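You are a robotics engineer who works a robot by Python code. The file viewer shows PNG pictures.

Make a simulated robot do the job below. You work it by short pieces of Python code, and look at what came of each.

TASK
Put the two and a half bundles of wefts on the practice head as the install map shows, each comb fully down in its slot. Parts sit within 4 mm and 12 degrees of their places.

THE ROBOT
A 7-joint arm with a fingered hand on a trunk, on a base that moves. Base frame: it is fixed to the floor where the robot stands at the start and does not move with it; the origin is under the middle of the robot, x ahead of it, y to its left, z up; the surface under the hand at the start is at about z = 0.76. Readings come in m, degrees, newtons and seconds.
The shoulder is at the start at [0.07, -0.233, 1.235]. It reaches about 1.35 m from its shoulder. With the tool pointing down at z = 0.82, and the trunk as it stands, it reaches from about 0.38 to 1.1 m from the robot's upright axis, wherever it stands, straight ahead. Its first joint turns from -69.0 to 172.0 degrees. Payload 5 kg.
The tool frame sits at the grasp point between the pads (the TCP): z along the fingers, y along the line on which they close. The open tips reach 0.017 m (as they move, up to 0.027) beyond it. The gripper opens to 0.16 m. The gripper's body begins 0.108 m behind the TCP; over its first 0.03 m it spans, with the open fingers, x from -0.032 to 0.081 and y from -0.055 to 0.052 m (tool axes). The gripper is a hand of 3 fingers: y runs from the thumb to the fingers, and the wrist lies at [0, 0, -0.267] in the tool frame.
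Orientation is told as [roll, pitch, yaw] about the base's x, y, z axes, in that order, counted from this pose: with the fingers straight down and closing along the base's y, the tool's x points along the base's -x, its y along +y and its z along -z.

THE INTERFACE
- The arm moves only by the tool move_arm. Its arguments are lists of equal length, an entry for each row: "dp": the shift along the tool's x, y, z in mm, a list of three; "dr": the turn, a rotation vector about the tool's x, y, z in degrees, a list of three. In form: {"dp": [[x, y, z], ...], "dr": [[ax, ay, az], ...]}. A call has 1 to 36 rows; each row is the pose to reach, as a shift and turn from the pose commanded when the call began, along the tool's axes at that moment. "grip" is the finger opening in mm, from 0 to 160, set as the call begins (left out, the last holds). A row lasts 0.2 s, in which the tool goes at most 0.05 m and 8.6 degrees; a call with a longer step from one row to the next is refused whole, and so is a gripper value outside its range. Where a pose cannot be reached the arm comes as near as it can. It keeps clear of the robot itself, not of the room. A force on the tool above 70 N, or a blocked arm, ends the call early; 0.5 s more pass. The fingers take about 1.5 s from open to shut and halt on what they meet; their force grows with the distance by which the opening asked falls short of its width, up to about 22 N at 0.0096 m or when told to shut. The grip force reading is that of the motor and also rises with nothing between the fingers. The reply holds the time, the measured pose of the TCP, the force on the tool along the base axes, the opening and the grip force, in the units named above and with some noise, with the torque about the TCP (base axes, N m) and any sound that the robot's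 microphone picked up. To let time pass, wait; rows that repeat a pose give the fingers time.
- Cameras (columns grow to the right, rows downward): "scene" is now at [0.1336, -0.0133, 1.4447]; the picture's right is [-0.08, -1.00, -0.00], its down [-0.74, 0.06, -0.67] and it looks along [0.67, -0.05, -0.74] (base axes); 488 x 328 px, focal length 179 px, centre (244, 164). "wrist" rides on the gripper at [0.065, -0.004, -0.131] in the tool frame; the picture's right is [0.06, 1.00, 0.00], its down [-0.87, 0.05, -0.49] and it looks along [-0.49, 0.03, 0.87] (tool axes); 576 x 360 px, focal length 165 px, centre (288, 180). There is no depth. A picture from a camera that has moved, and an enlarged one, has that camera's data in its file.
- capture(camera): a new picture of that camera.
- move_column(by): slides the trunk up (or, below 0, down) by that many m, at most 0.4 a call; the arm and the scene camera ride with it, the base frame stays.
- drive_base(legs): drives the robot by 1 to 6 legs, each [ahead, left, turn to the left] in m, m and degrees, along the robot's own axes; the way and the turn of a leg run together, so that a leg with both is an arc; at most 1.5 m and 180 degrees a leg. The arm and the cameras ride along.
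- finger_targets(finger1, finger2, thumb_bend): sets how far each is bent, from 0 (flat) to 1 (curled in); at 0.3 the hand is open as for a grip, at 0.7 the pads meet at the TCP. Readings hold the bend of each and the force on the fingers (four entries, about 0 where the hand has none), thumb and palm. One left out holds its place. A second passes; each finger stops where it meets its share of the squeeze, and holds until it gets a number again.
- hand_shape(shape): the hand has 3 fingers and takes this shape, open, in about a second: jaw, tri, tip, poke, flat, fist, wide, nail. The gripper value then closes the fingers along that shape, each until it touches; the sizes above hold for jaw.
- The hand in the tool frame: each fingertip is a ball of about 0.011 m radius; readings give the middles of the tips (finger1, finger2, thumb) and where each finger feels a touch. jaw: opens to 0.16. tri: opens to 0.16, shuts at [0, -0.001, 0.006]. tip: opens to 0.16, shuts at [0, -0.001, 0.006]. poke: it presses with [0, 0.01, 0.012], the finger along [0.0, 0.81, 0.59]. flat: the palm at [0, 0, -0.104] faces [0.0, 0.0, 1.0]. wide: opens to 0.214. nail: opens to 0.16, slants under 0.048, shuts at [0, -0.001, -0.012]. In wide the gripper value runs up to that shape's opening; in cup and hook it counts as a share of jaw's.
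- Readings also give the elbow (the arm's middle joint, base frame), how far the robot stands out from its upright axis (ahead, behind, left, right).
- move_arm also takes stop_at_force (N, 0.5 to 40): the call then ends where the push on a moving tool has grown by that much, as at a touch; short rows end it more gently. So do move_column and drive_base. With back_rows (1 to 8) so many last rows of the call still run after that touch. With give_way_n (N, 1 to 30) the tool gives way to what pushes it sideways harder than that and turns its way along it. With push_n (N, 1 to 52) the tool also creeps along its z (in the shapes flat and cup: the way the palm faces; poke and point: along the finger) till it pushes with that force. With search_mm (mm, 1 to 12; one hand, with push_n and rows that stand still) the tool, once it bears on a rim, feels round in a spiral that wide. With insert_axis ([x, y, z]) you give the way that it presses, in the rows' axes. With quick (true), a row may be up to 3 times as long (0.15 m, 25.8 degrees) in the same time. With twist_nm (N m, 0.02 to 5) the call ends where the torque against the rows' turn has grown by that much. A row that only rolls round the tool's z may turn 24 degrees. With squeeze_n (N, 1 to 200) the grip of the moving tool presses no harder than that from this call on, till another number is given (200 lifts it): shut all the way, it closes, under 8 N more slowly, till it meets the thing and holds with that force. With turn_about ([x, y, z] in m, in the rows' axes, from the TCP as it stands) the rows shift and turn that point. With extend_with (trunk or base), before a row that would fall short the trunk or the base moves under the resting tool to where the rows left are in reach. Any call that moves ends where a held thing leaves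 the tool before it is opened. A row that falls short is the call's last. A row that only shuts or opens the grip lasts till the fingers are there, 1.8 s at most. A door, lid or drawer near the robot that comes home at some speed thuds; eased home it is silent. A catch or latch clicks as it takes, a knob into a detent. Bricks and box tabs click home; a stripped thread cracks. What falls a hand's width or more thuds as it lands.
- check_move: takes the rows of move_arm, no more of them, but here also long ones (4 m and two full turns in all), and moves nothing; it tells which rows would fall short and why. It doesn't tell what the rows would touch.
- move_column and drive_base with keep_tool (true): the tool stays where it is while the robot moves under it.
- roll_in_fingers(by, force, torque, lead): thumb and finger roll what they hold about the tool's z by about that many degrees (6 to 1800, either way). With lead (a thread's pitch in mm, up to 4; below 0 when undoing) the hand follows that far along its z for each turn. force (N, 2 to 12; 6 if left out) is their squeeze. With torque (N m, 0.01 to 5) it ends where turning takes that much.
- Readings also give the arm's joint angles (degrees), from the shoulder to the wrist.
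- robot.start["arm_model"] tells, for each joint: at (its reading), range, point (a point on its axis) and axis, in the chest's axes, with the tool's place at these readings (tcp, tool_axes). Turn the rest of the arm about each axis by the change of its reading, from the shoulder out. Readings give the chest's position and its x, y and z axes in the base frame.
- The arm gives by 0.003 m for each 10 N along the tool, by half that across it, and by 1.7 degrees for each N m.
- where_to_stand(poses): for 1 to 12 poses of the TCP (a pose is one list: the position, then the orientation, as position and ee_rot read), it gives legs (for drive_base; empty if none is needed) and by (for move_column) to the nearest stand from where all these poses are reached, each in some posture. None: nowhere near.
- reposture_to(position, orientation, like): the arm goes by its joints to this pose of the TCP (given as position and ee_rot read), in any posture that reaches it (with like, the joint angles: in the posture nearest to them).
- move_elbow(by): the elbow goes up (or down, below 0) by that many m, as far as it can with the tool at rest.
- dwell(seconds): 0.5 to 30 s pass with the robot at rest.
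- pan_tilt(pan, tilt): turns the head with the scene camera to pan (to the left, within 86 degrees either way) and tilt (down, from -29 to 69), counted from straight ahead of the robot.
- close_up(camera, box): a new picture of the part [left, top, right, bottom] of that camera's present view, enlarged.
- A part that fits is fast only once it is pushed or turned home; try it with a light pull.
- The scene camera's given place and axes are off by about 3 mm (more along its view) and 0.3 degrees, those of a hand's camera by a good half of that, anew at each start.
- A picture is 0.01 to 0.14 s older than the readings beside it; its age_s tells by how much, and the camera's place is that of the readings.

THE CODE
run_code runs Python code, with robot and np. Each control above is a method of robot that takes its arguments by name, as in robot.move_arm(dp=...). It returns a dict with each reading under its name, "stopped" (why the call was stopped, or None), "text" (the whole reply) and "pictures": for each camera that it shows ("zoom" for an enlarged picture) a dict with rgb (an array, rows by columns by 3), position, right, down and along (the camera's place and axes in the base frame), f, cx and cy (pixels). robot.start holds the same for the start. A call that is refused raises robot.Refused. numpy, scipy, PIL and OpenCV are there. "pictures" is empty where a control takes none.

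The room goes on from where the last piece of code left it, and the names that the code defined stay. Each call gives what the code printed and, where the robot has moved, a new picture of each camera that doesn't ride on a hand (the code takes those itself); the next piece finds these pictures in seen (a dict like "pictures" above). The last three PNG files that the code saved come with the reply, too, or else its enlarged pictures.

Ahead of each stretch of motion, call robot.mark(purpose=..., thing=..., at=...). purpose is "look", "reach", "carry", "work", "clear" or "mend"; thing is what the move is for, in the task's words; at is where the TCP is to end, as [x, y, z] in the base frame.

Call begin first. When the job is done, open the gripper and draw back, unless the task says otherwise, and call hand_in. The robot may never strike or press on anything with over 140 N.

Request:
begin()

```text
The code runs in /workdir/runs/start0.
time: 0.0
position: [0.6677, -0.444, 1.2368]
ee_rot: [0.0, -0.1, -0.1]
wrist_force: [0.6, -0.2, -1.2]
ft_torque: [0.01, 0.03, -0.04]
width: 0.1602
finger_force: 0.0
shape: jaw
bend: [0.3, 0.3, 0.3]
finger forces: [0.0, 0.1, 0.1, 0.0, 0.0, 0.0]
fingertips: [[0.0149, 0.0895, 0.0065], [-0.0156, 0.0902, 0.0075], [0.0001, -0.092, 0.0052]]
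joint angles: [-17.6, 141.8, 23.3, 106.0, -69.5, 44.8, 43.9]
elbow: [0.239, -0.5682, 1.6523]
trunk travel left (down, up): [-0.625, 0.315]
robot x, y, heading: [-0.0006, -0.0008, 0.1]
stands out: [0.732, 0.28, 0.28, 0.676]
chest position: [0.0044, -0.0054, 1.2336]
chest axes: [[1.0, 0.0, -0.0032], [0.0, 1.0, 0.0046], [0.0032, -0.0046, 1.0]]
head pan, tilt: [-4.8, 47.4]
at 0 s; pictures: scene
```

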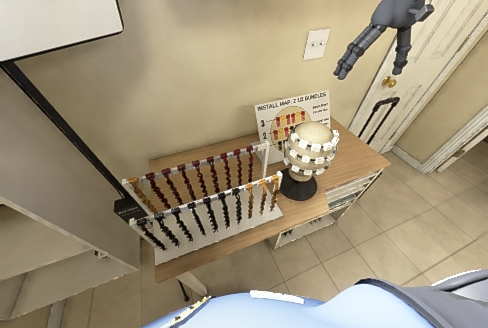

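```python
import json
print({k:(v if k!='pictures' else None) for k,v in robot.start.items()})
r=robot.close_up(camera='scene', box=[245,80,345,155])
z=r['pictures']['zoom']; print(z['rgb'].shape,{k:v for k,v in z.items() if k!='rgb'})
r=robot.close_up(camera='scene', box=[265,110,355,210])
r=robot.close_up(camera='scene', box=[115,135,295,265])
```

```text
{'stopped': None, 'text': 'time: 0.0\nposition: [0.6677, -0.444, 1.2368]\nee_rot: [0.0, -0.1, -0.1]\nwrist_force: [0.6, -0.2, -1.2]\nft_torque: [0.01, 0.03, -0.04]\nwidth: 0.1602\nfinger_force: 0.0\nshape: jaw\nbend: [0.3, 0.3, 0.3]\nfinger forces: [0.0, 0.1, 0.1, 0.0, 0.0, 0.0]\nfingertips: [[0.0149, 0.0895, 0.0065], [-0.0156, 0.0902, 0.0075], [0.0001, -0.092, 0.0052]]\njoint angles: [-17.6, 141.8, 23.3, 106.0, -69.5, 44.8, 43.9]\nelbow: [0.239, -0.5682, 1.6523]\ntrunk travel left (down, up): [-0.625, 0.315]\nrobot x, y, heading: [-0.0006, -0.0008, 0.1]\nstands out: [0.732, 0.28, 0.28, 0.676]\nchest position: [0.0044, -0.0054, 1.2336]\nchest axes: [[1.0, 0.0, -0.0032], [0.0, 1.0, 0.0046], [0.0032, -0.0046, 1.0]]\nhead pan, tilt: [-4.8, 47.4]', 'time': 0.0, 'position': [0.6677, -0.444, 1.2368], 'ee_rot': [0.0, -0.1, -0.1], 'wrist_force': [0.6, -0.2, -1.2], 'ft_torque': [0.01, 0.03, -0.04], 'width': 0.1602, 'finger_force': 0.0, 'shape': 'jaw', 'bend': [0.3, 0.3, 0.3], 'finger forces': [0.0, 0.1, 0.1, 0.0, 0.0, 0.0], 'fingertips': [[0.0149, 0.0895, 0.0065], [-0.0156, 0.0902, 0.0075], [0.0001, -0.092, 0.0052]], 'joint angles': [-17.6, 141.8, 23.3, 106.0, -69.5, 44.8, 43.9], 'elbow': [0.239, -0.5682, 1.6523], 'trunk travel left (down, up)': [-0.625, 0.315], 'robot x, y, heading': [-0.0006, -0.0008, 0.1], 'stands out': [0.732, 0.28, 0.28, 0.676], 'chest position': [0.0044, -0.0054, 1.2336], 'chest axes': [[1.0, 0.0, -0.0032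], [0.0, 1.0, 0.0046], [0.0032, -0.0046, 1.0]], 'head pan, tilt': [-4.8, 47.4], 'pictures': None, 'arm_model': {'at': [-17.58, 141.8, 23.33, 106.0, -69.46, 44.82, 43.89], 'range': [[-66.0, 170.0], [-23.0, 147.0], [-147.0, 147.0], [2.0, 144.0], [-84.0, 84.0], [-115.0, 115.0], [-172.0, 172.0]], 'point': [[0.0661, -0.1396, 0.0014], [0.0661, -0.2275, 0.0018], [0.1056, -0.3311, 0.1286], [0.2338, -0.5611, 0.423], [0.6119, -0.3815, 0.3445], [0.6582, -0.43, 0.2784], [0.6586, -0.4304, 0.2234]], 'axis': [[0.0, -1.0, 0.0046], [-0.9543, 0.0014, 0.299], [0.2349, -0.6149, 0.7528], [-0.2081, 0.7247, 0.6569], [0.4876, -0.5054, 0.7119], [0.721, 0.6929, -0.0019], [0.0056, -0.0085, -0.9999]], 'slides': [False, False, False, False, False, False, False], 'tcp': [0.6597, -0.4322, 0.0117], 'tool_axes': [[-1.0, 0.0004, -0.0056], [0.0005, 1.0, -0.0085], [0.0056, -0.0085, -0.9999]]}}
(328, 488, 3) {'position': array([ 0.1336, -0.0133,  1.4447]), 'right': array([-0.0839, -0.9965, -0.0043]), 'down': array([-0.7353,  0.0648, -0.6746]), 'along': array([ 0.6725, -0.0534, -0.7381]), 'f': 780.9, 'cx': 21.0, 'cy': 367.4, 'age_s': 0.017}
at 0 s; pictures: 002_zoom.png, 003_zoom.png, 004_zoom.png
```

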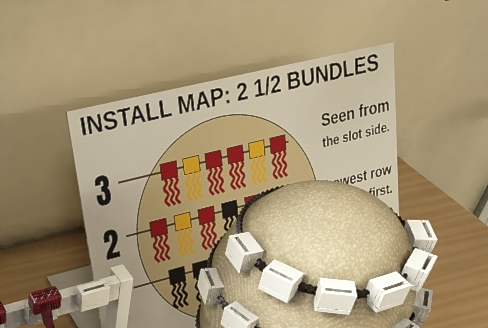

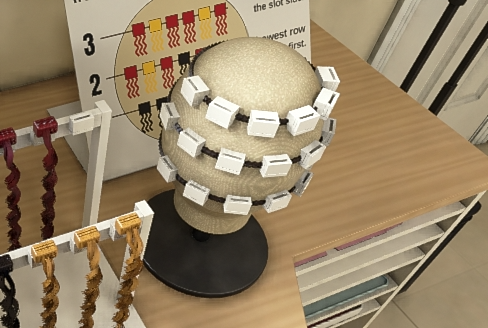

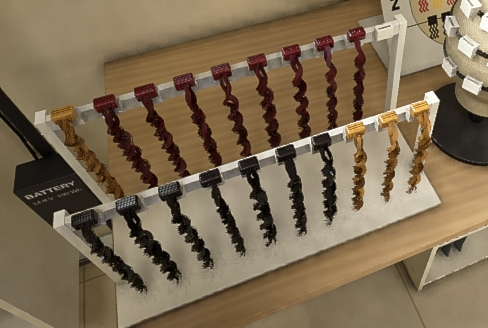

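```python
from PIL import Image
import cv2
def save(p,name,scale=1):
    im=Image.fromarray(np.asarray(p['rgb']).astype(np.uint8))
    if scale!=1: im=im.resize((int(im.width*scale),int(im.height*scale)),Image.LANCZOS)
    im.save(name)
r=robot.capture(camera='wrist'); w0=r['pictures']['wrist']; print({k:v for k,v in w0.items() if k!='rgb'})
save(w0,'w0.png',2)
r=robot.close_up(camera='scene', box=[215,160,296,214]); save(r['pictures']['zoom'],'a.png',2)
r=robot.close_up(camera='scene', box=[270,120,351,174]); save(r['pictures']['zoom'],'b.png',2)
```

```text
{'position': array([ 0.6038, -0.4467,  1.3672]), 'right': array([-0.0615,  0.9981,  0.0014]), 'down': array([0.8694, 0.0529, 0.4912]), 'along': array([ 0.4902,  0.0314, -0.8711]), 'f': 165.3, 'cx': 288.0, 'cy': 180.0, 'age_s': 0.032}
at 0 s; pictures: w0.png, a.png, b.png
```

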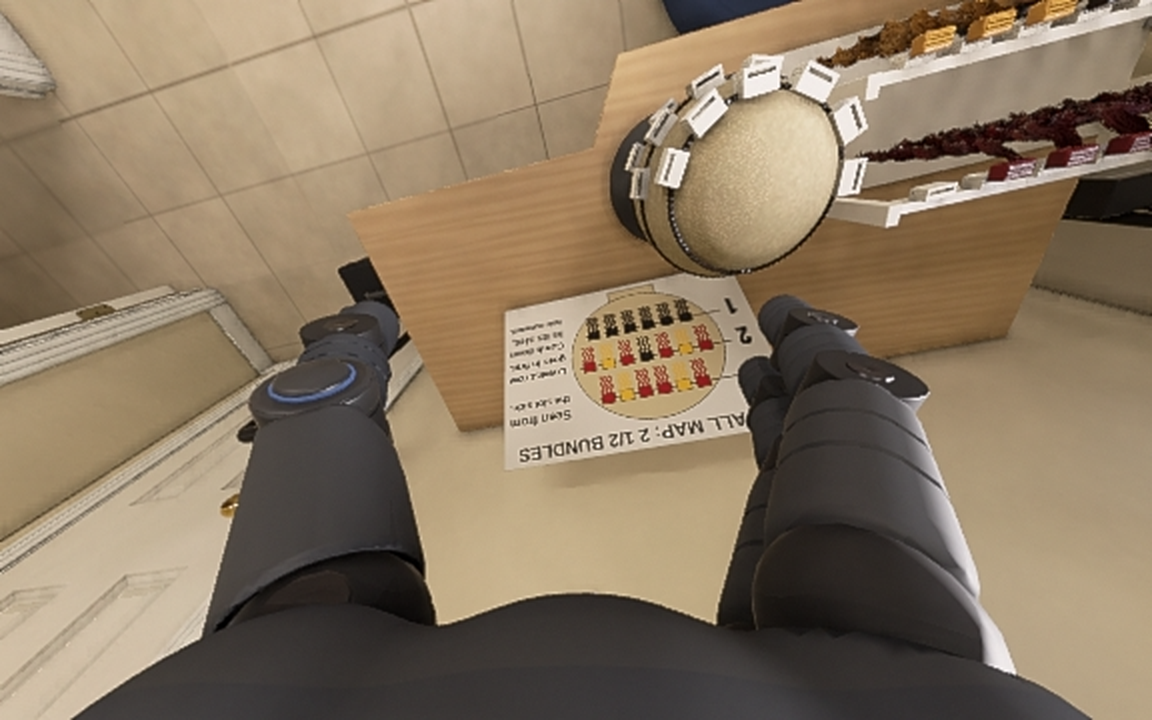

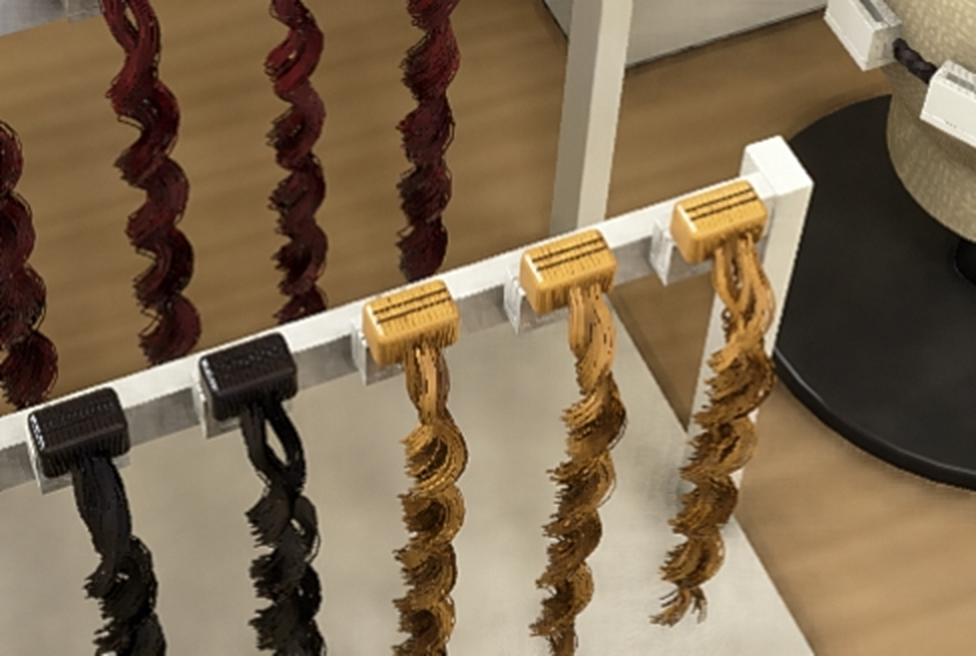

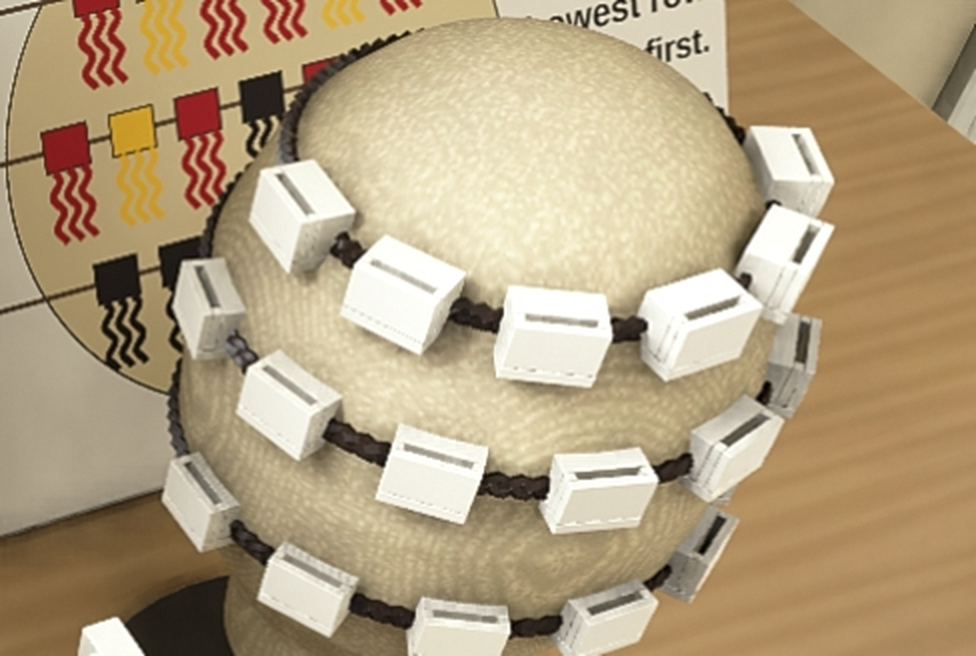

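```python
r=robot.close_up(camera='wrist', box=[245,135,390,240]); p=r['pictures']['zoom']; print(p['rgb'].shape)
Image.fromarray(np.rot90(p['rgb'],2).astype(np.uint8)).resize((1152,720),Image.LANCZOS).save('a.png')
r=robot.close_up(camera='wrist', box=[295,15,455,115]); wz1=r['pictures']['zoom']; save(wz1,'b.png',2)
r=robot.close_up(camera='wrist', box=[416,0,576,115]); wz2=r['pictures']['zoom']; save(wz2,'c.png',2)
```

```text
(360, 576, 3)
at 0 s; pictures: a.png, b.png, c.png
```

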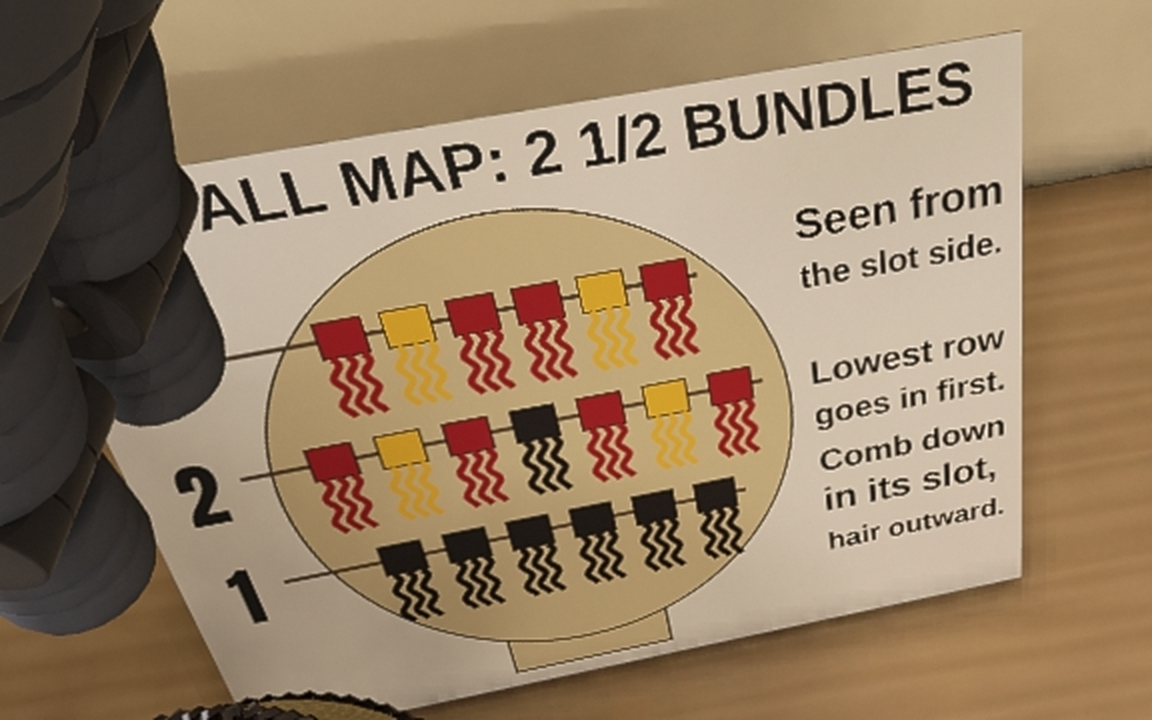

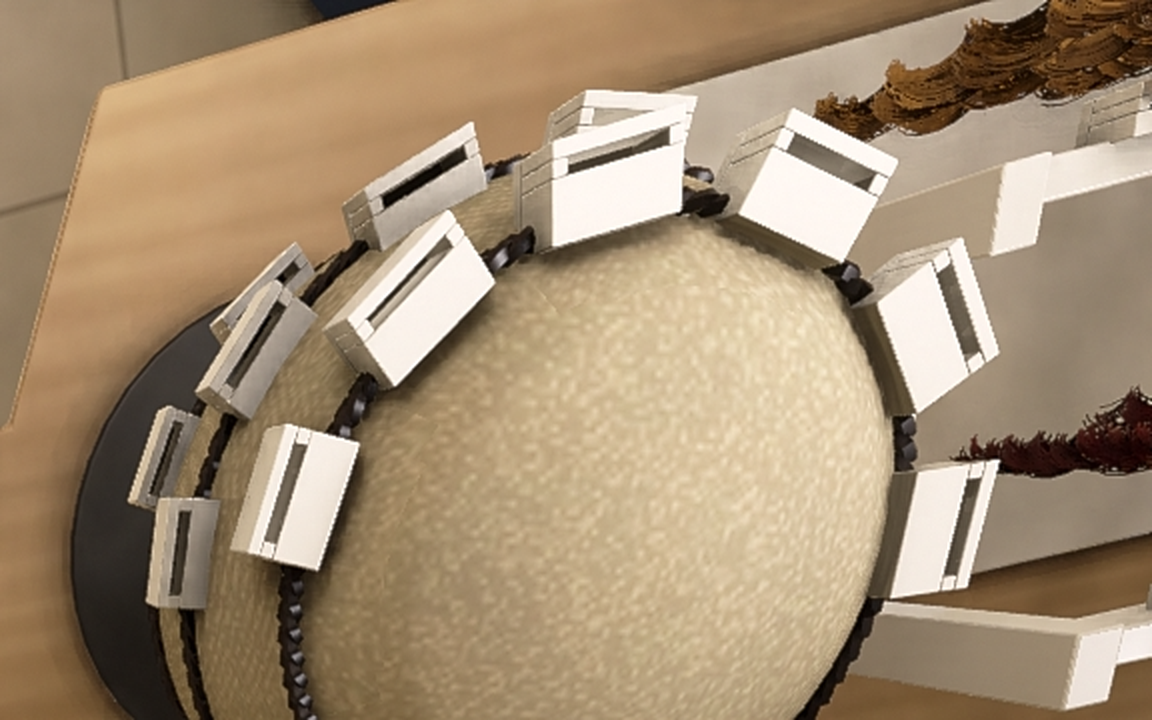

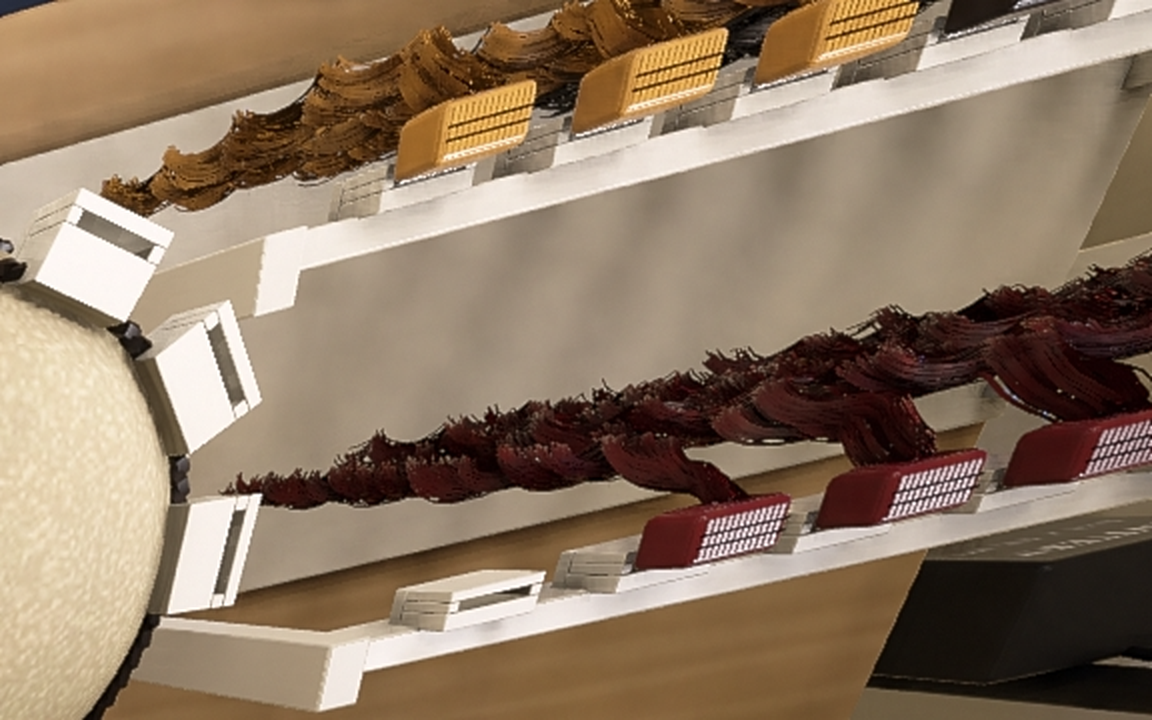

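```python
import os, pickle
print(os.getcwd())
def ray(p,u,v):
    d=np.array(p['along'])+np.array(p['right'])*(u-p['cx'])/p['f']+np.array(p['down'])*(v-p['cy'])/p['f']
    return np.array(p['position'],float),d/np.linalg.norm(d)
def proj(p,X):
    X=np.atleast_2d(X)-np.array(p['position'])
    z=X@np.array(p['along'])
    return np.stack([p['cx']+p['f']*(X@np.array(p['right']))/z,p['cy']+p['f']*(X@np.array(p['down']))/z],-1)
def tri(obs):
    A=np.zeros((3,3));b=np.zeros(3)
    for o,d in obs:
        M=np.eye(3)-np.outer(d,d);A+=M;b+=M@o
    X=np.linalg.solve(A,b)
    return X,[float(np.linalg.norm(np.cross(X-o,d))) for o,d in obs]
def zoom(cam,cx,cy,k=6):
    W,H=(488,328) if cam=='scene' else (576,360)
    w,h=W/k,H/k
    l=min(max(cx-w/2,0),W-w);t=min(max(cy-h/2,0),H-h)
    return robot.close_up(camera=cam,box=[l,t,l+w,t+h])['pictures']['zoom']
def grid(p,name,s=2,step=50,crop=None):
    im=np.asarray(p['rgb']).astype(np.uint8)
    x0,y0=0,0
    if crop: x0,y0,x1,y1=crop; im=im[y0:y1,x0:x1]
    im=cv2.resize(im,None,fx=s,fy=s,interpolation=cv2.INTER_CUBIC)
    Image.fromarray(im).save(name)
SA=zoom('scene',311,147); SB=zoom('scene',311,165)
WA=zoom('wrist',345,65); WB=zoom('wrist',405,60)
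for p in (SA,SB,WA,WB): print({k:v for k,v in p.items() if k!='rgb'})
grid(SB,'a.png',3); grid(WA,'b.png',2.5); grid(WB,'c.png',2.5)
```

```text
/workdir/runs/start0
{'position': array([ 0.1336, -0.0133,  1.4447]), 'right': array([-0.0839, -0.9965, -0.0043]), 'down': array([-0.7353,  0.0648, -0.6746]), 'along': array([ 0.6725, -0.0534, -0.7381]), 'f': 1070.5, 'cx': -157.7, 'cy': 265.9, 'age_s': 0.017}
{'position': array([ 0.1336, -0.0133,  1.4447]), 'right': array([-0.0839, -0.9965, -0.0043]), 'down': array([-0.7353,  0.0648, -0.6746]), 'along': array([ 0.6725, -0.0534, -0.7381]), 'f': 1070.5, 'cx': -157.7, 'cy': 158.0, 'age_s': 0.017}
{'position': array([ 0.6038, -0.4467,  1.3672]), 'right': array([-0.0615,  0.9981,  0.0014]), 'down': array([0.8694, 0.0529, 0.4912]), 'along': array([ 0.4902,  0.0314, -0.8711]), 'f': 992.0, 'cx': -54.0, 'cy': 870.0, 'age_s': 0.032}
{'position': array([ 0.6038, -0.4467,  1.3672]), 'right': array([-0.0615,  0.9981,  0.0014]), 'down': array([0.8694, 0.0529, 0.4912]), 'along': array([ 0.4902,  0.0314, -0.8711]), 'f': 992.0, 'cx': -414.0, 'cy': 900.0, 'age_s': 0.032}
at 0 s; pictures: a.png, b.png, c.png
```

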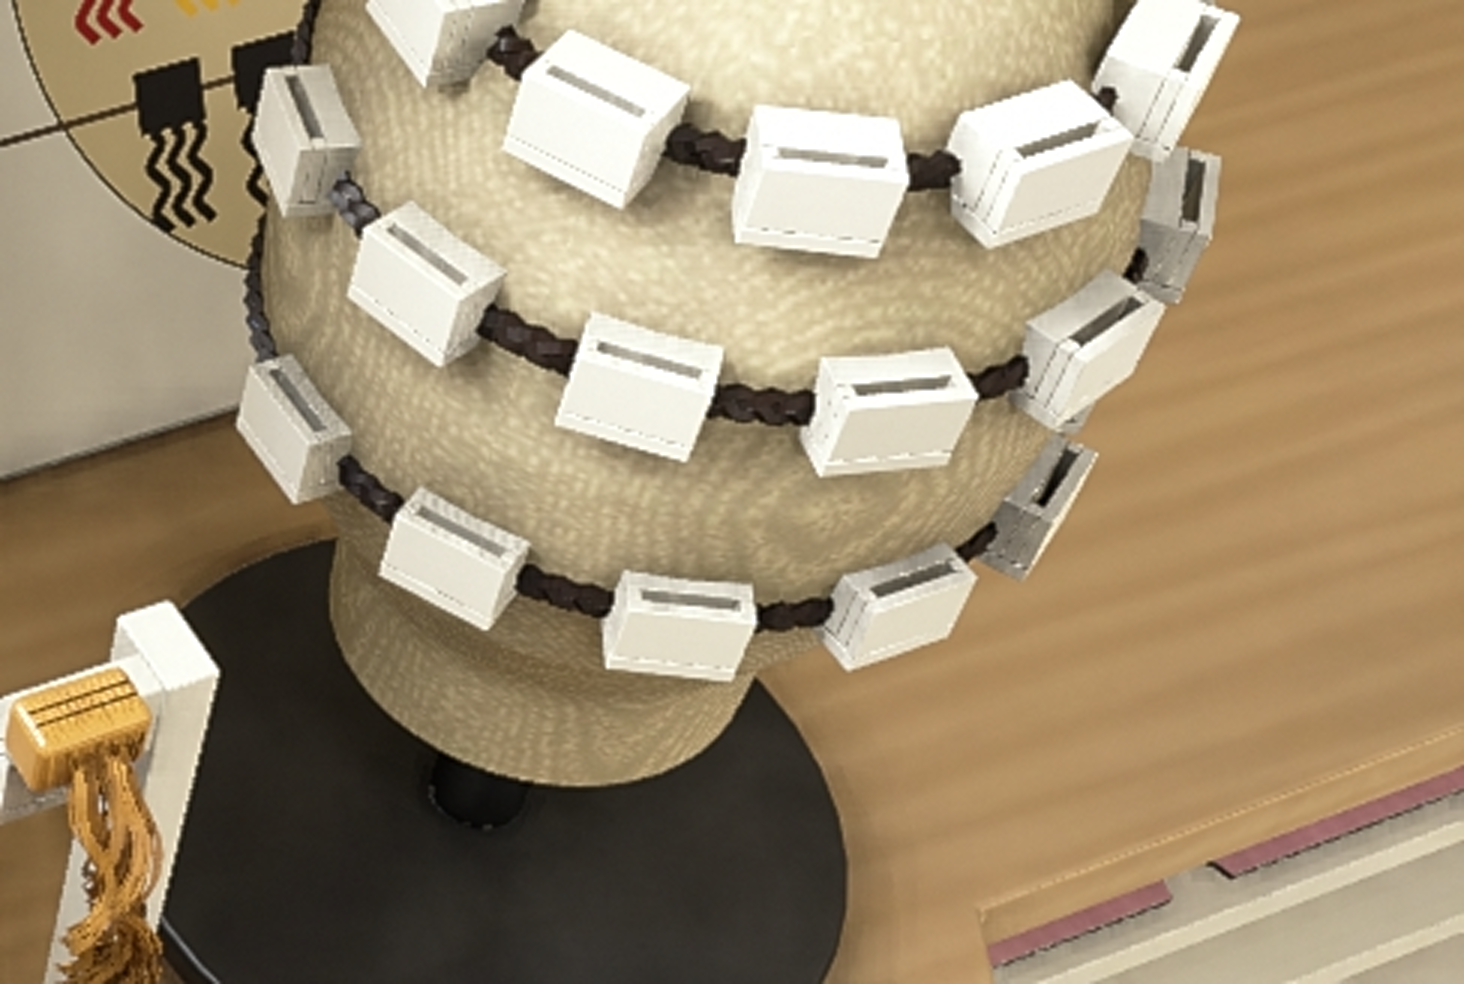

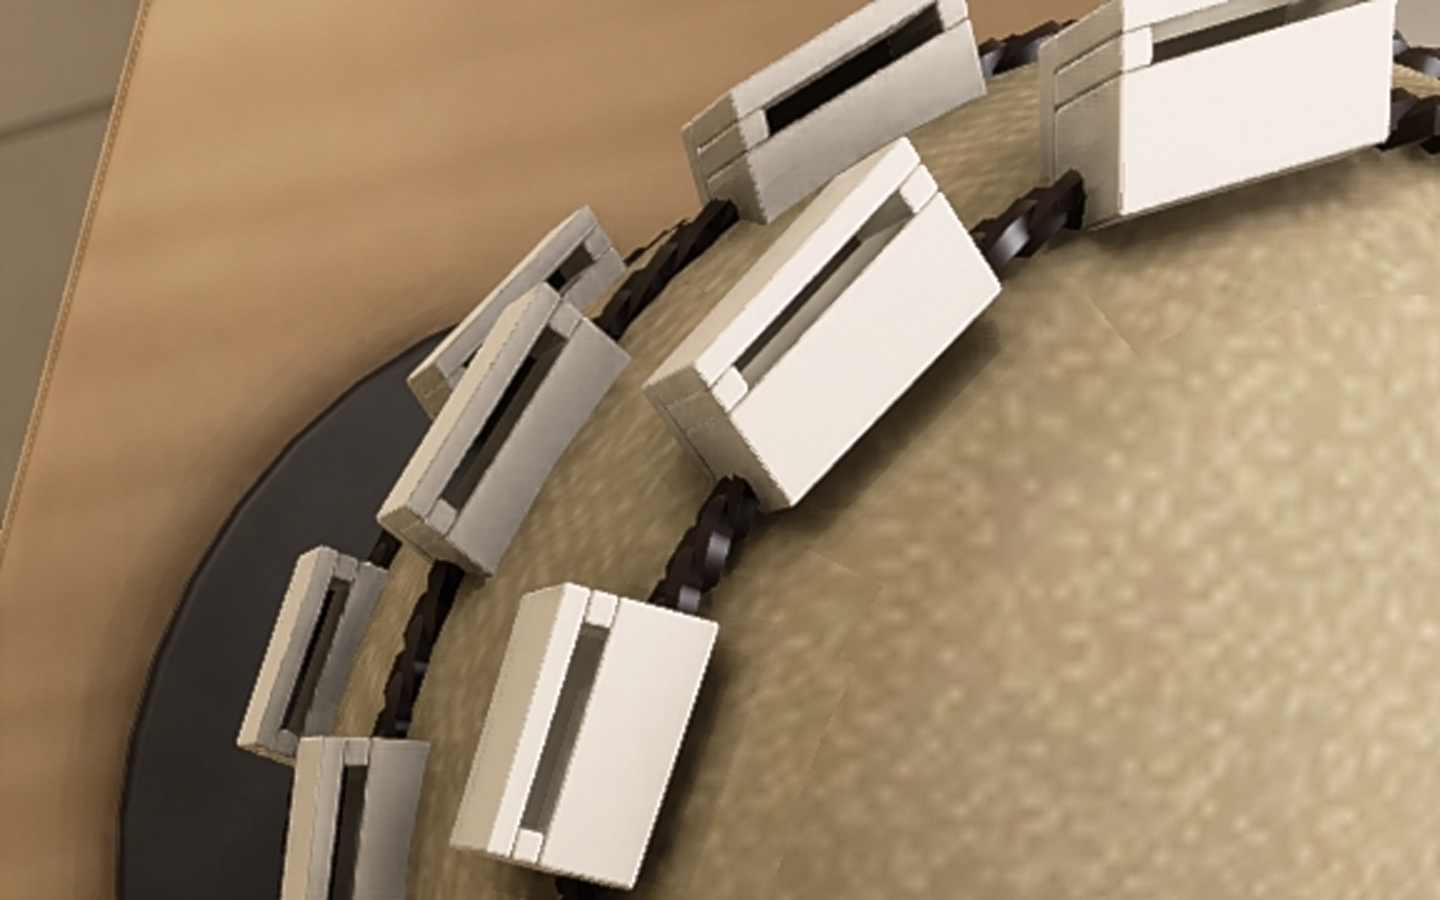

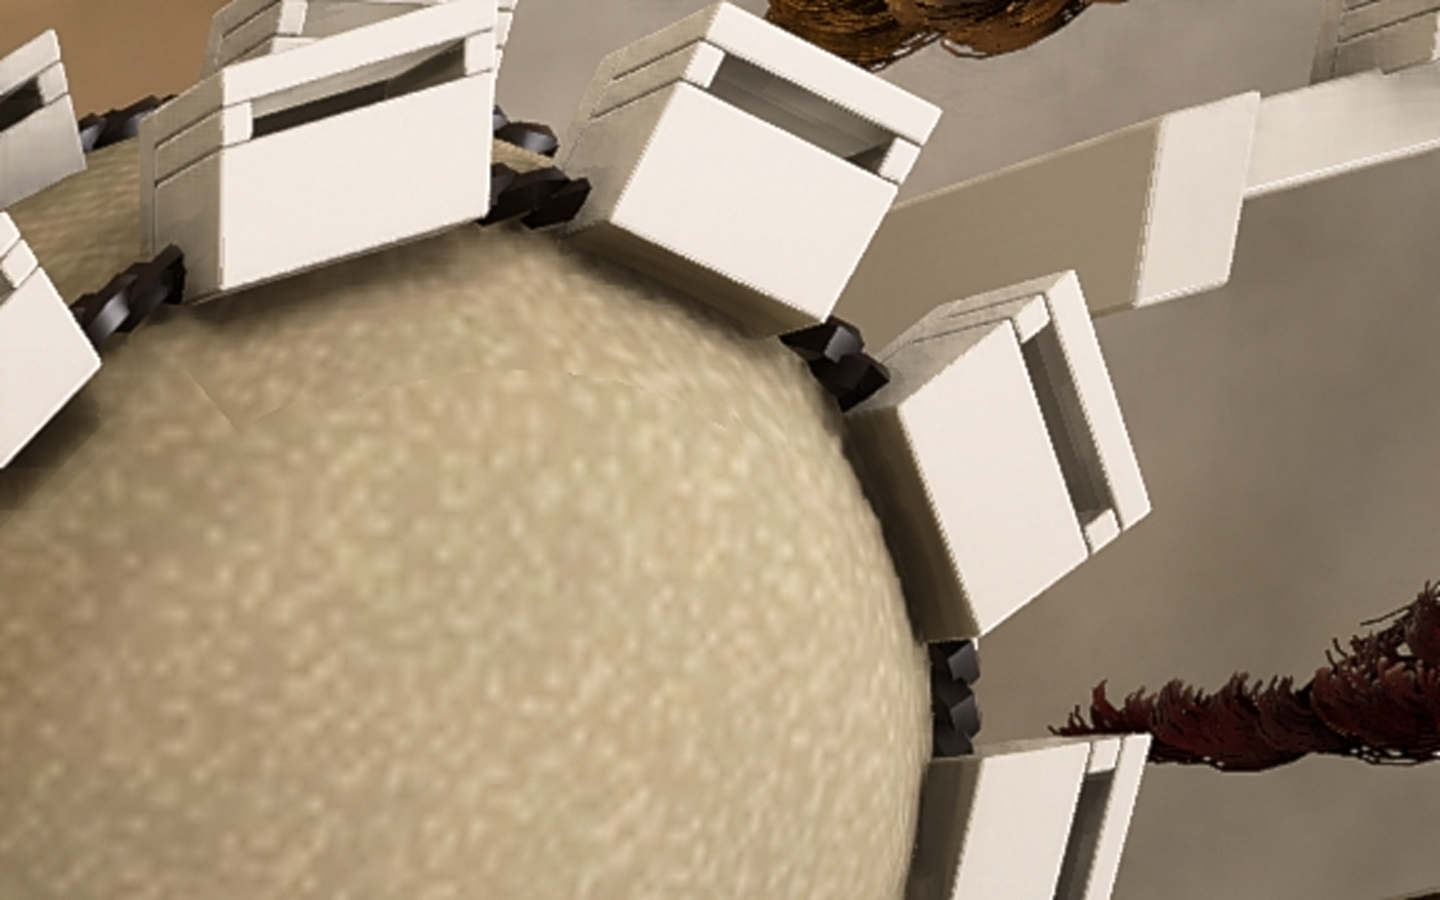

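```python
grid(SA,'a.png',3)
SR1=zoom('scene',255,182); grid(SR1,'b.png',3)
SR2=zoom('scene',235,152); grid(SR2,'c.png',3)
```

```text
at 0 s; pictures: a.png, b.png, c.png
```

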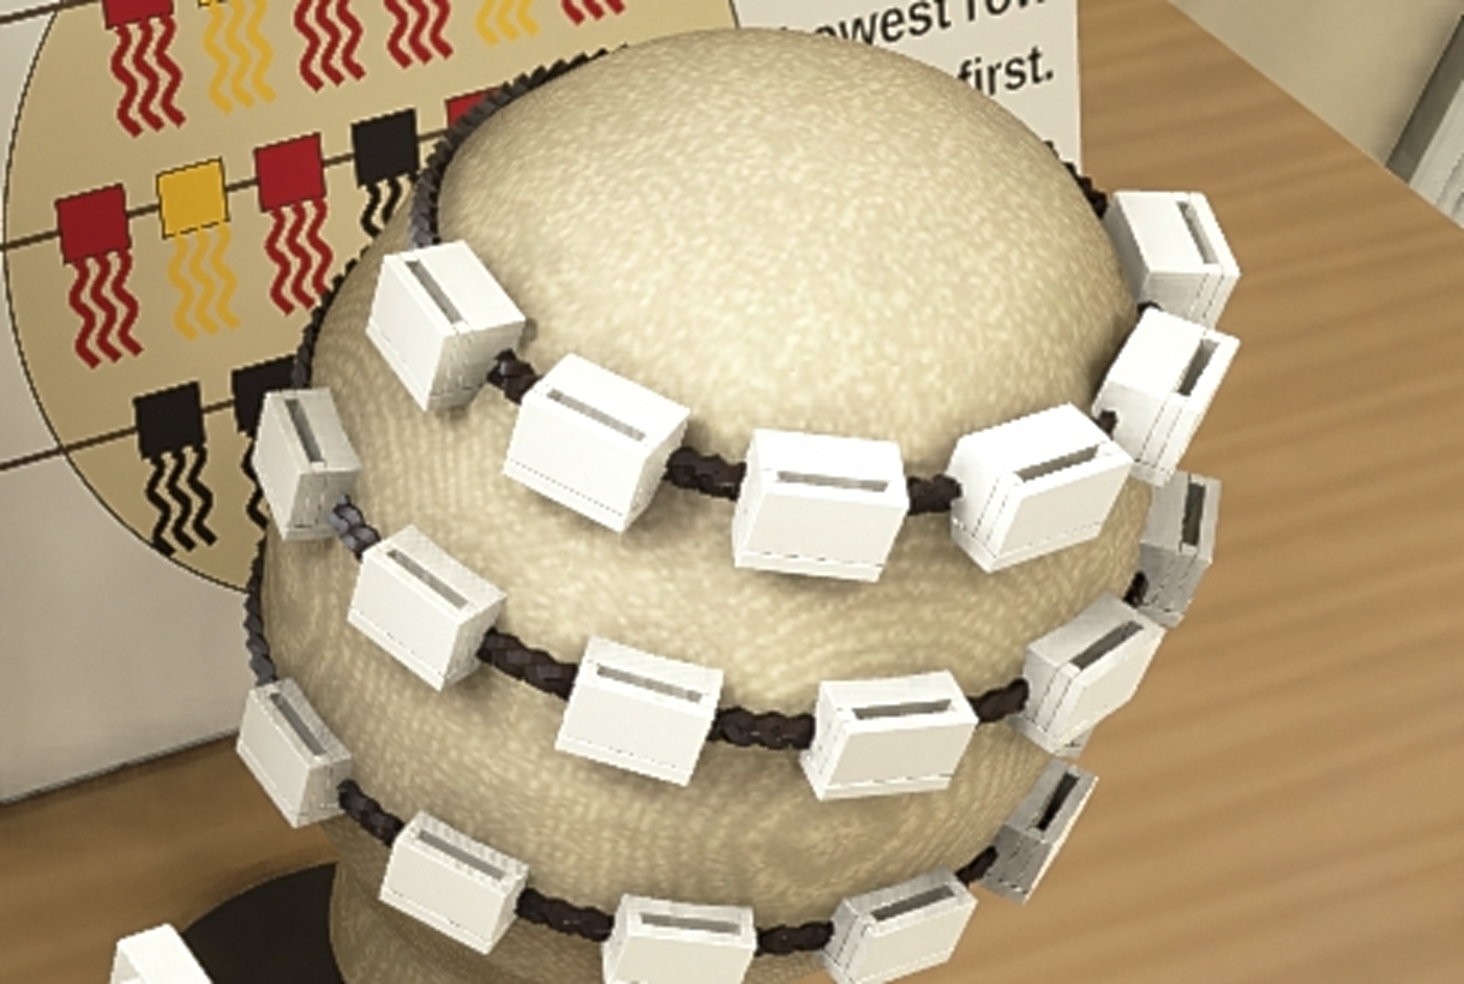

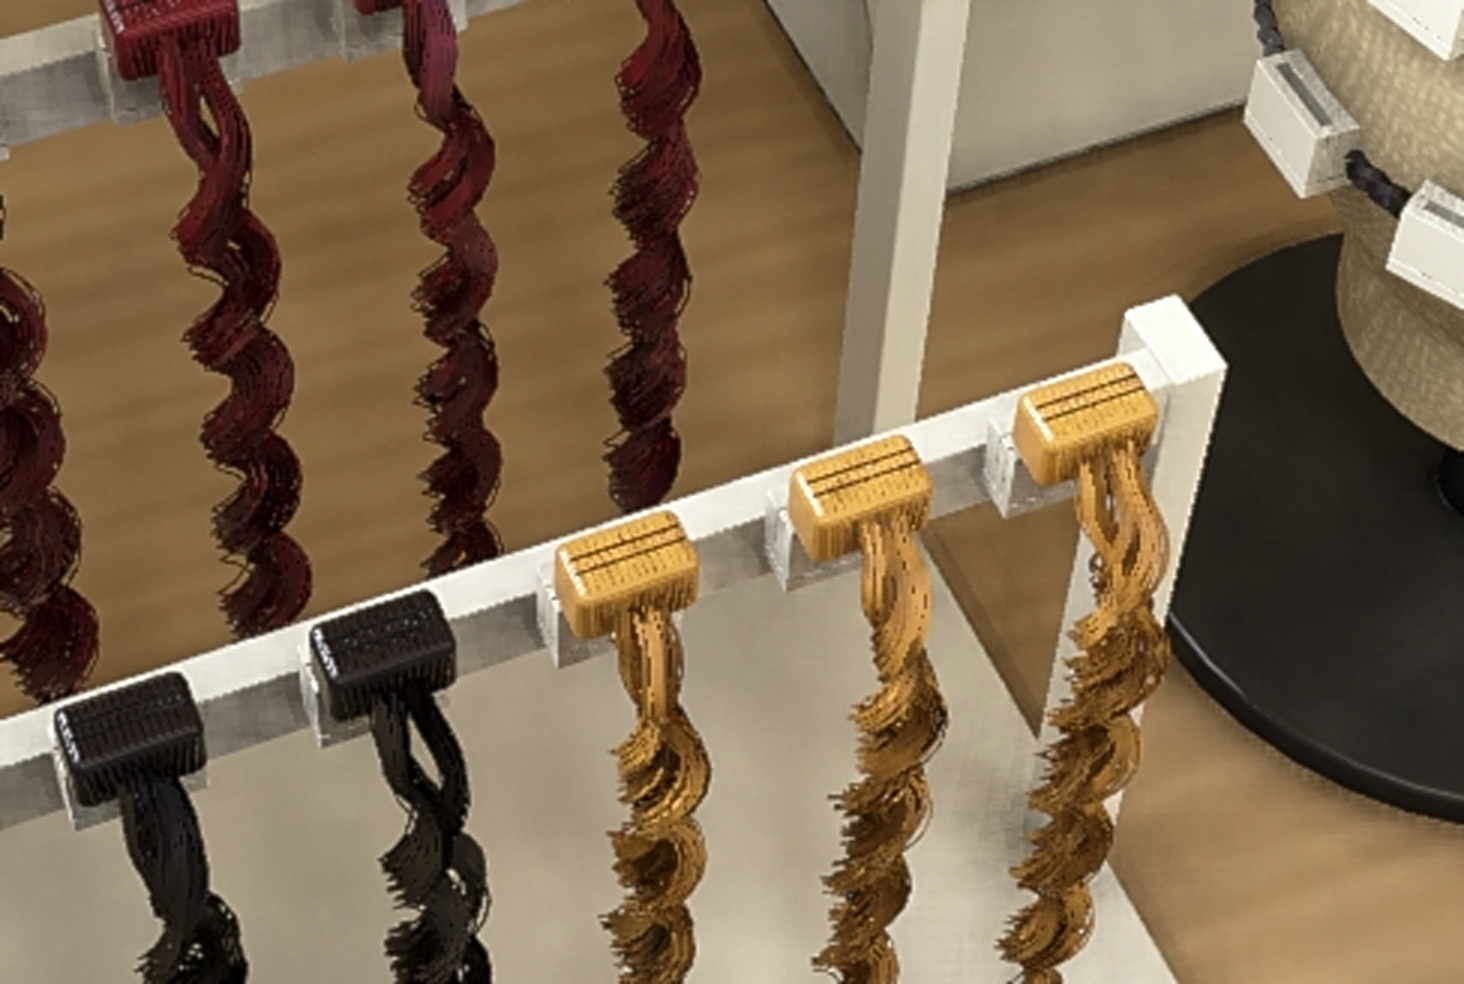

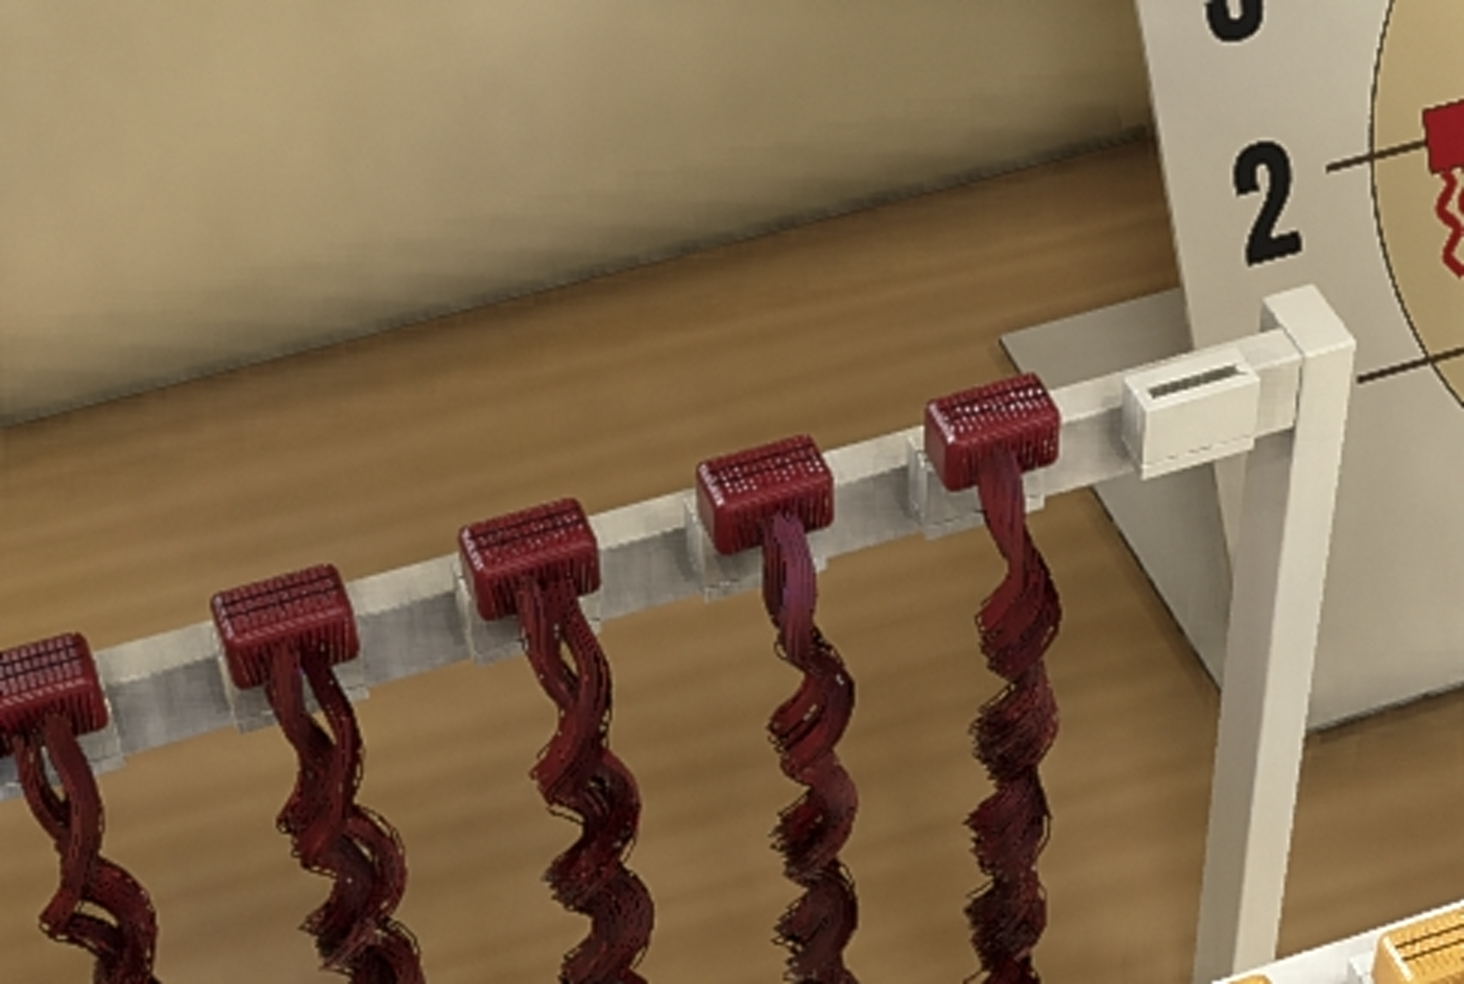

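```python
np.set_printoptions(precision=4,suppress=True,linewidth=150)
def P(p,u,v,s): return ray(p,(u+0.5)/s-0.5+0.0,(v+0.5)/s-0.5)
S={'T1':(433,290),'T2':(596,415),'T3':(832,481),'T4':(1056,464),'T5':(1198,366),'T6':(1196,233),'M5':(1107,647),'M6':(1194,514),'L5':(1058,802)}
Wp={'T1':(969,530),'T2':(959,310),'T3':(829,163),'T4':(617,149),'T5':(409,284),'T6':(288,492),'M5':(424,178),'M6':(256,349),'L5':(265,290)}
pts={}
for k in S:
    X,e=tri([P(SA,*S[k],3),P(wz1,*Wp[k],2)]);pts[k]=X;print(k,X,np.round(e,4))
for n,a,b in [('y1',P(SR1,1085,397,3),P(wz2,489,120,2)),('y2',P(SR1,860,472,3),P(wz2,674,68,2)),('r1',P(SR2,992,402,3),P(wz2,743,527,2)),('r2',P(SR2,764,466,3),P(wz2,934,485,2)),('e',P(SR2,1193,382,3),P(wz2,495,597,2)),
  ('postF',P(SR1,1173,338,3),P(wz2,282,270,2)),('postB',P(SR2,1308,322,3),P(wz2,345,674,2))]:
    X,e=tri([a,b]);pts[n]=X;print(n,X,np.round(e,4))
T=np.array([pts['T%d'%i] for i in range(1,7)])
A=np.c_[2*T[:,:2],np.ones(6)];c=np.linalg.lstsq(A,(T[:,:2]**2).sum(1),rcond=None)[0];print(c[:2],np.sqrt(c[2]+c[0]**2+c[1]**2))
for k in S: d=pts[k][:2]-c[:2];print(k,np.linalg.norm(d),np.degrees(np.arctan2(d[1],d[0]))%360)
```

```text
T1 [ 0.5925 -0.22    1.0653] [0.0002 0.0002]
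T2 [ 0.5546 -0.2401  1.0649] [0.0011 0.0011]
T3 [ 0.5336 -0.2763  1.0647] [0.0016 0.0016]
T4 [ 0.5345 -0.3181  1.0643] [0.0022 0.0022]
T5 [ 0.5578 -0.3539  1.0649] [0.0019 0.0019]
T6 [ 0.5958 -0.3709  1.0644] [0.0021 0.0021]
M5 [ 0.5315 -0.342   1.0201] [0.0017 0.0017]
M6 [ 0.5654 -0.3739  1.0201] [0.0017 0.0017]
L5 [ 0.5456 -0.3609  0.9595] [0.0025 0.0025]
y1 [ 0.485  -0.1415  0.9872] [0.0011 0.0011]
y2 [ 0.4719 -0.0983  0.9872] [0.001 0.001]
r1 [ 0.5765 -0.067   1.0414] [0.0001 0.0001]
r2 [ 0.5637 -0.0234  1.0413] [0.0004 0.0004]
e [ 0.5966 -0.1087  1.0254] [0.0001 0.0001]
postF [ 0.5146 -0.1671  0.9657] [0.0008 0.0008]
postB [ 0.6198 -0.1359  1.0188] [0.0001 0.0001]
[ 0.6078 -0.2953] 0.0767176351618176
T1 0.0768111906156961 101.5108905707838
T2 0.07669251894786246 133.9399587565493
T3 0.07653996923094875 165.66212425573343
T4 0.07674434565850427 197.25293593540226
T5 0.07698358681628774 229.56073193686643
T6 0.07653324560630166 261.0203010546074
M5 0.08941057645649003 211.45747061064432
M6 0.08932867126245395 241.67886616970628
L5 0.09041385235495884 226.54339311057254
at 0 s; pictures: none, as the robot has not moved
```

```python
def onz(r,z): o,d=r; return o+d*(z-o[2])/d[2]
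C=np.array([0.6078,-0.2953])
def loc(X,ang):
    a=np.radians(ang); e=np.array([np.cos(a),np.sin(a)]);t=np.array([-e[1],e[0]]);d=X[:2]-C
    return np.array([d@e,d@t,X[2]])*1000
for nm,ang,img,l in [('T3',165.4,WB,[(725,2),(943,110),(825,322),(610,220),(724,52),(893,135),(876,176),(706,91)]),
   ('T2',133.4,WB,[(1072,270),(1152,510),(980,635),(897,405),(1050,321),(1113,508),(1083,527),(1021,344)]),
   ('T6',261.4,WA,[(568,583),(717,624),(633,889),(489,853),(586,621),(610,628),(545,833),(521,828)])]:
    print(nm)
    for u,v in l: print(loc(onz(P(img,u,v,2.5),1.0647),ang).round(1))
# corners in both views
for nm,ang,a,b in [('T3 in-l',165.4,P(SA,753,429,3),P(WB,825,322,2.5)),('T3 in-r',165.4,P(SA,900,442,3),P(WB,610,220,2.5)),('T3 out-r',165.4,P(SA,900,507,3),P(WB,725,2,2.5)),
 ('T3 outbot-r',165.4,P(SA,878,580,3),P(WB,605,58,2.5)),('T2 outbot-r',133.4,P(SA,622,530,3),P(WB,930,312,2.5)),('T2 in-r',133.4,P(SA,690,410,3),P(WB,897,405,2.5)),('T2 in-l',133.4,P(SA,570,353,3),P(WB,980,635,2.5)),('T2 out-l',133.4,P(SA,525,390,3),P(WB,1152,510,2.5))]:
    X,e=tri([a,b]);print(nm,loc(X,ang).round(1),np.round(e,4))
WC=zoom('wrist',480,30); grid(WC,'a.png',2.5)
WD=zoom('wrist',490,85); grid(WD,'b.png',2.5)
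SR3=zoom('scene',165,212); grid(SR3,'c.png',3)
```

```text
T3
[  81.8   13.5 1064.7]
[  81.7  -11.  1064.7]
[  64.9  -11.  1064.7]
[  65.    13.7 1064.7]
[  78.8   11.3 1064.7]
[  78.7   -7.8 1064.7]
[  75.7   -8.3 1064.7]
[  75.9   11.1 1064.7]
T2
[  80.7   13.8 1064.7]
[  80.7  -11.1 1064.7]
[  63.9  -10.8 1064.7]
[  64.    13.9 1064.7]
[  77.8   11.1 1064.7]
[  77.8   -8.4 1064.7]
[  75.    -8.1 1064.7]
[  75.    11.1 1064.7]
T6
[  82.9  -13.6 1064.7]
[  66.6  -13.4 1064.7]
[  66.4   11.5 1064.7]
[  82.8   11.5 1064.7]
[  80.   -10.8 1064.7]
[  77.3  -10.8 1064.7]
[  77.5    8.4 1064.7]
[  80.2    8.5 1064.7]
T3 in-l [  64.4  -12.3 1064.6] [0.0013 0.0013]
T3 in-r [  64.3   12.8 1065.3] [0.0013 0.0013]
T3 out-r [  81.2   11.7 1064.4] [0.0018 0.0018]
T3 outbot-r [  80.8   12.9 1046.9] [0.0014 0.0014]
T2 outbot-r [  79.9   12.8 1046.5] [0.0012 0.0012]
T2 in-r [  64.2   12.7 1064.8] [0.0012 0.0012]
T2 in-l [  64.1  -11.8 1064.7] [0.0009 0.0009]
T2 out-l [  80.3  -11.9 1065.9] [0.0011 0.0011]
at 0 s; pictures: a.png, b.png, c.png
```

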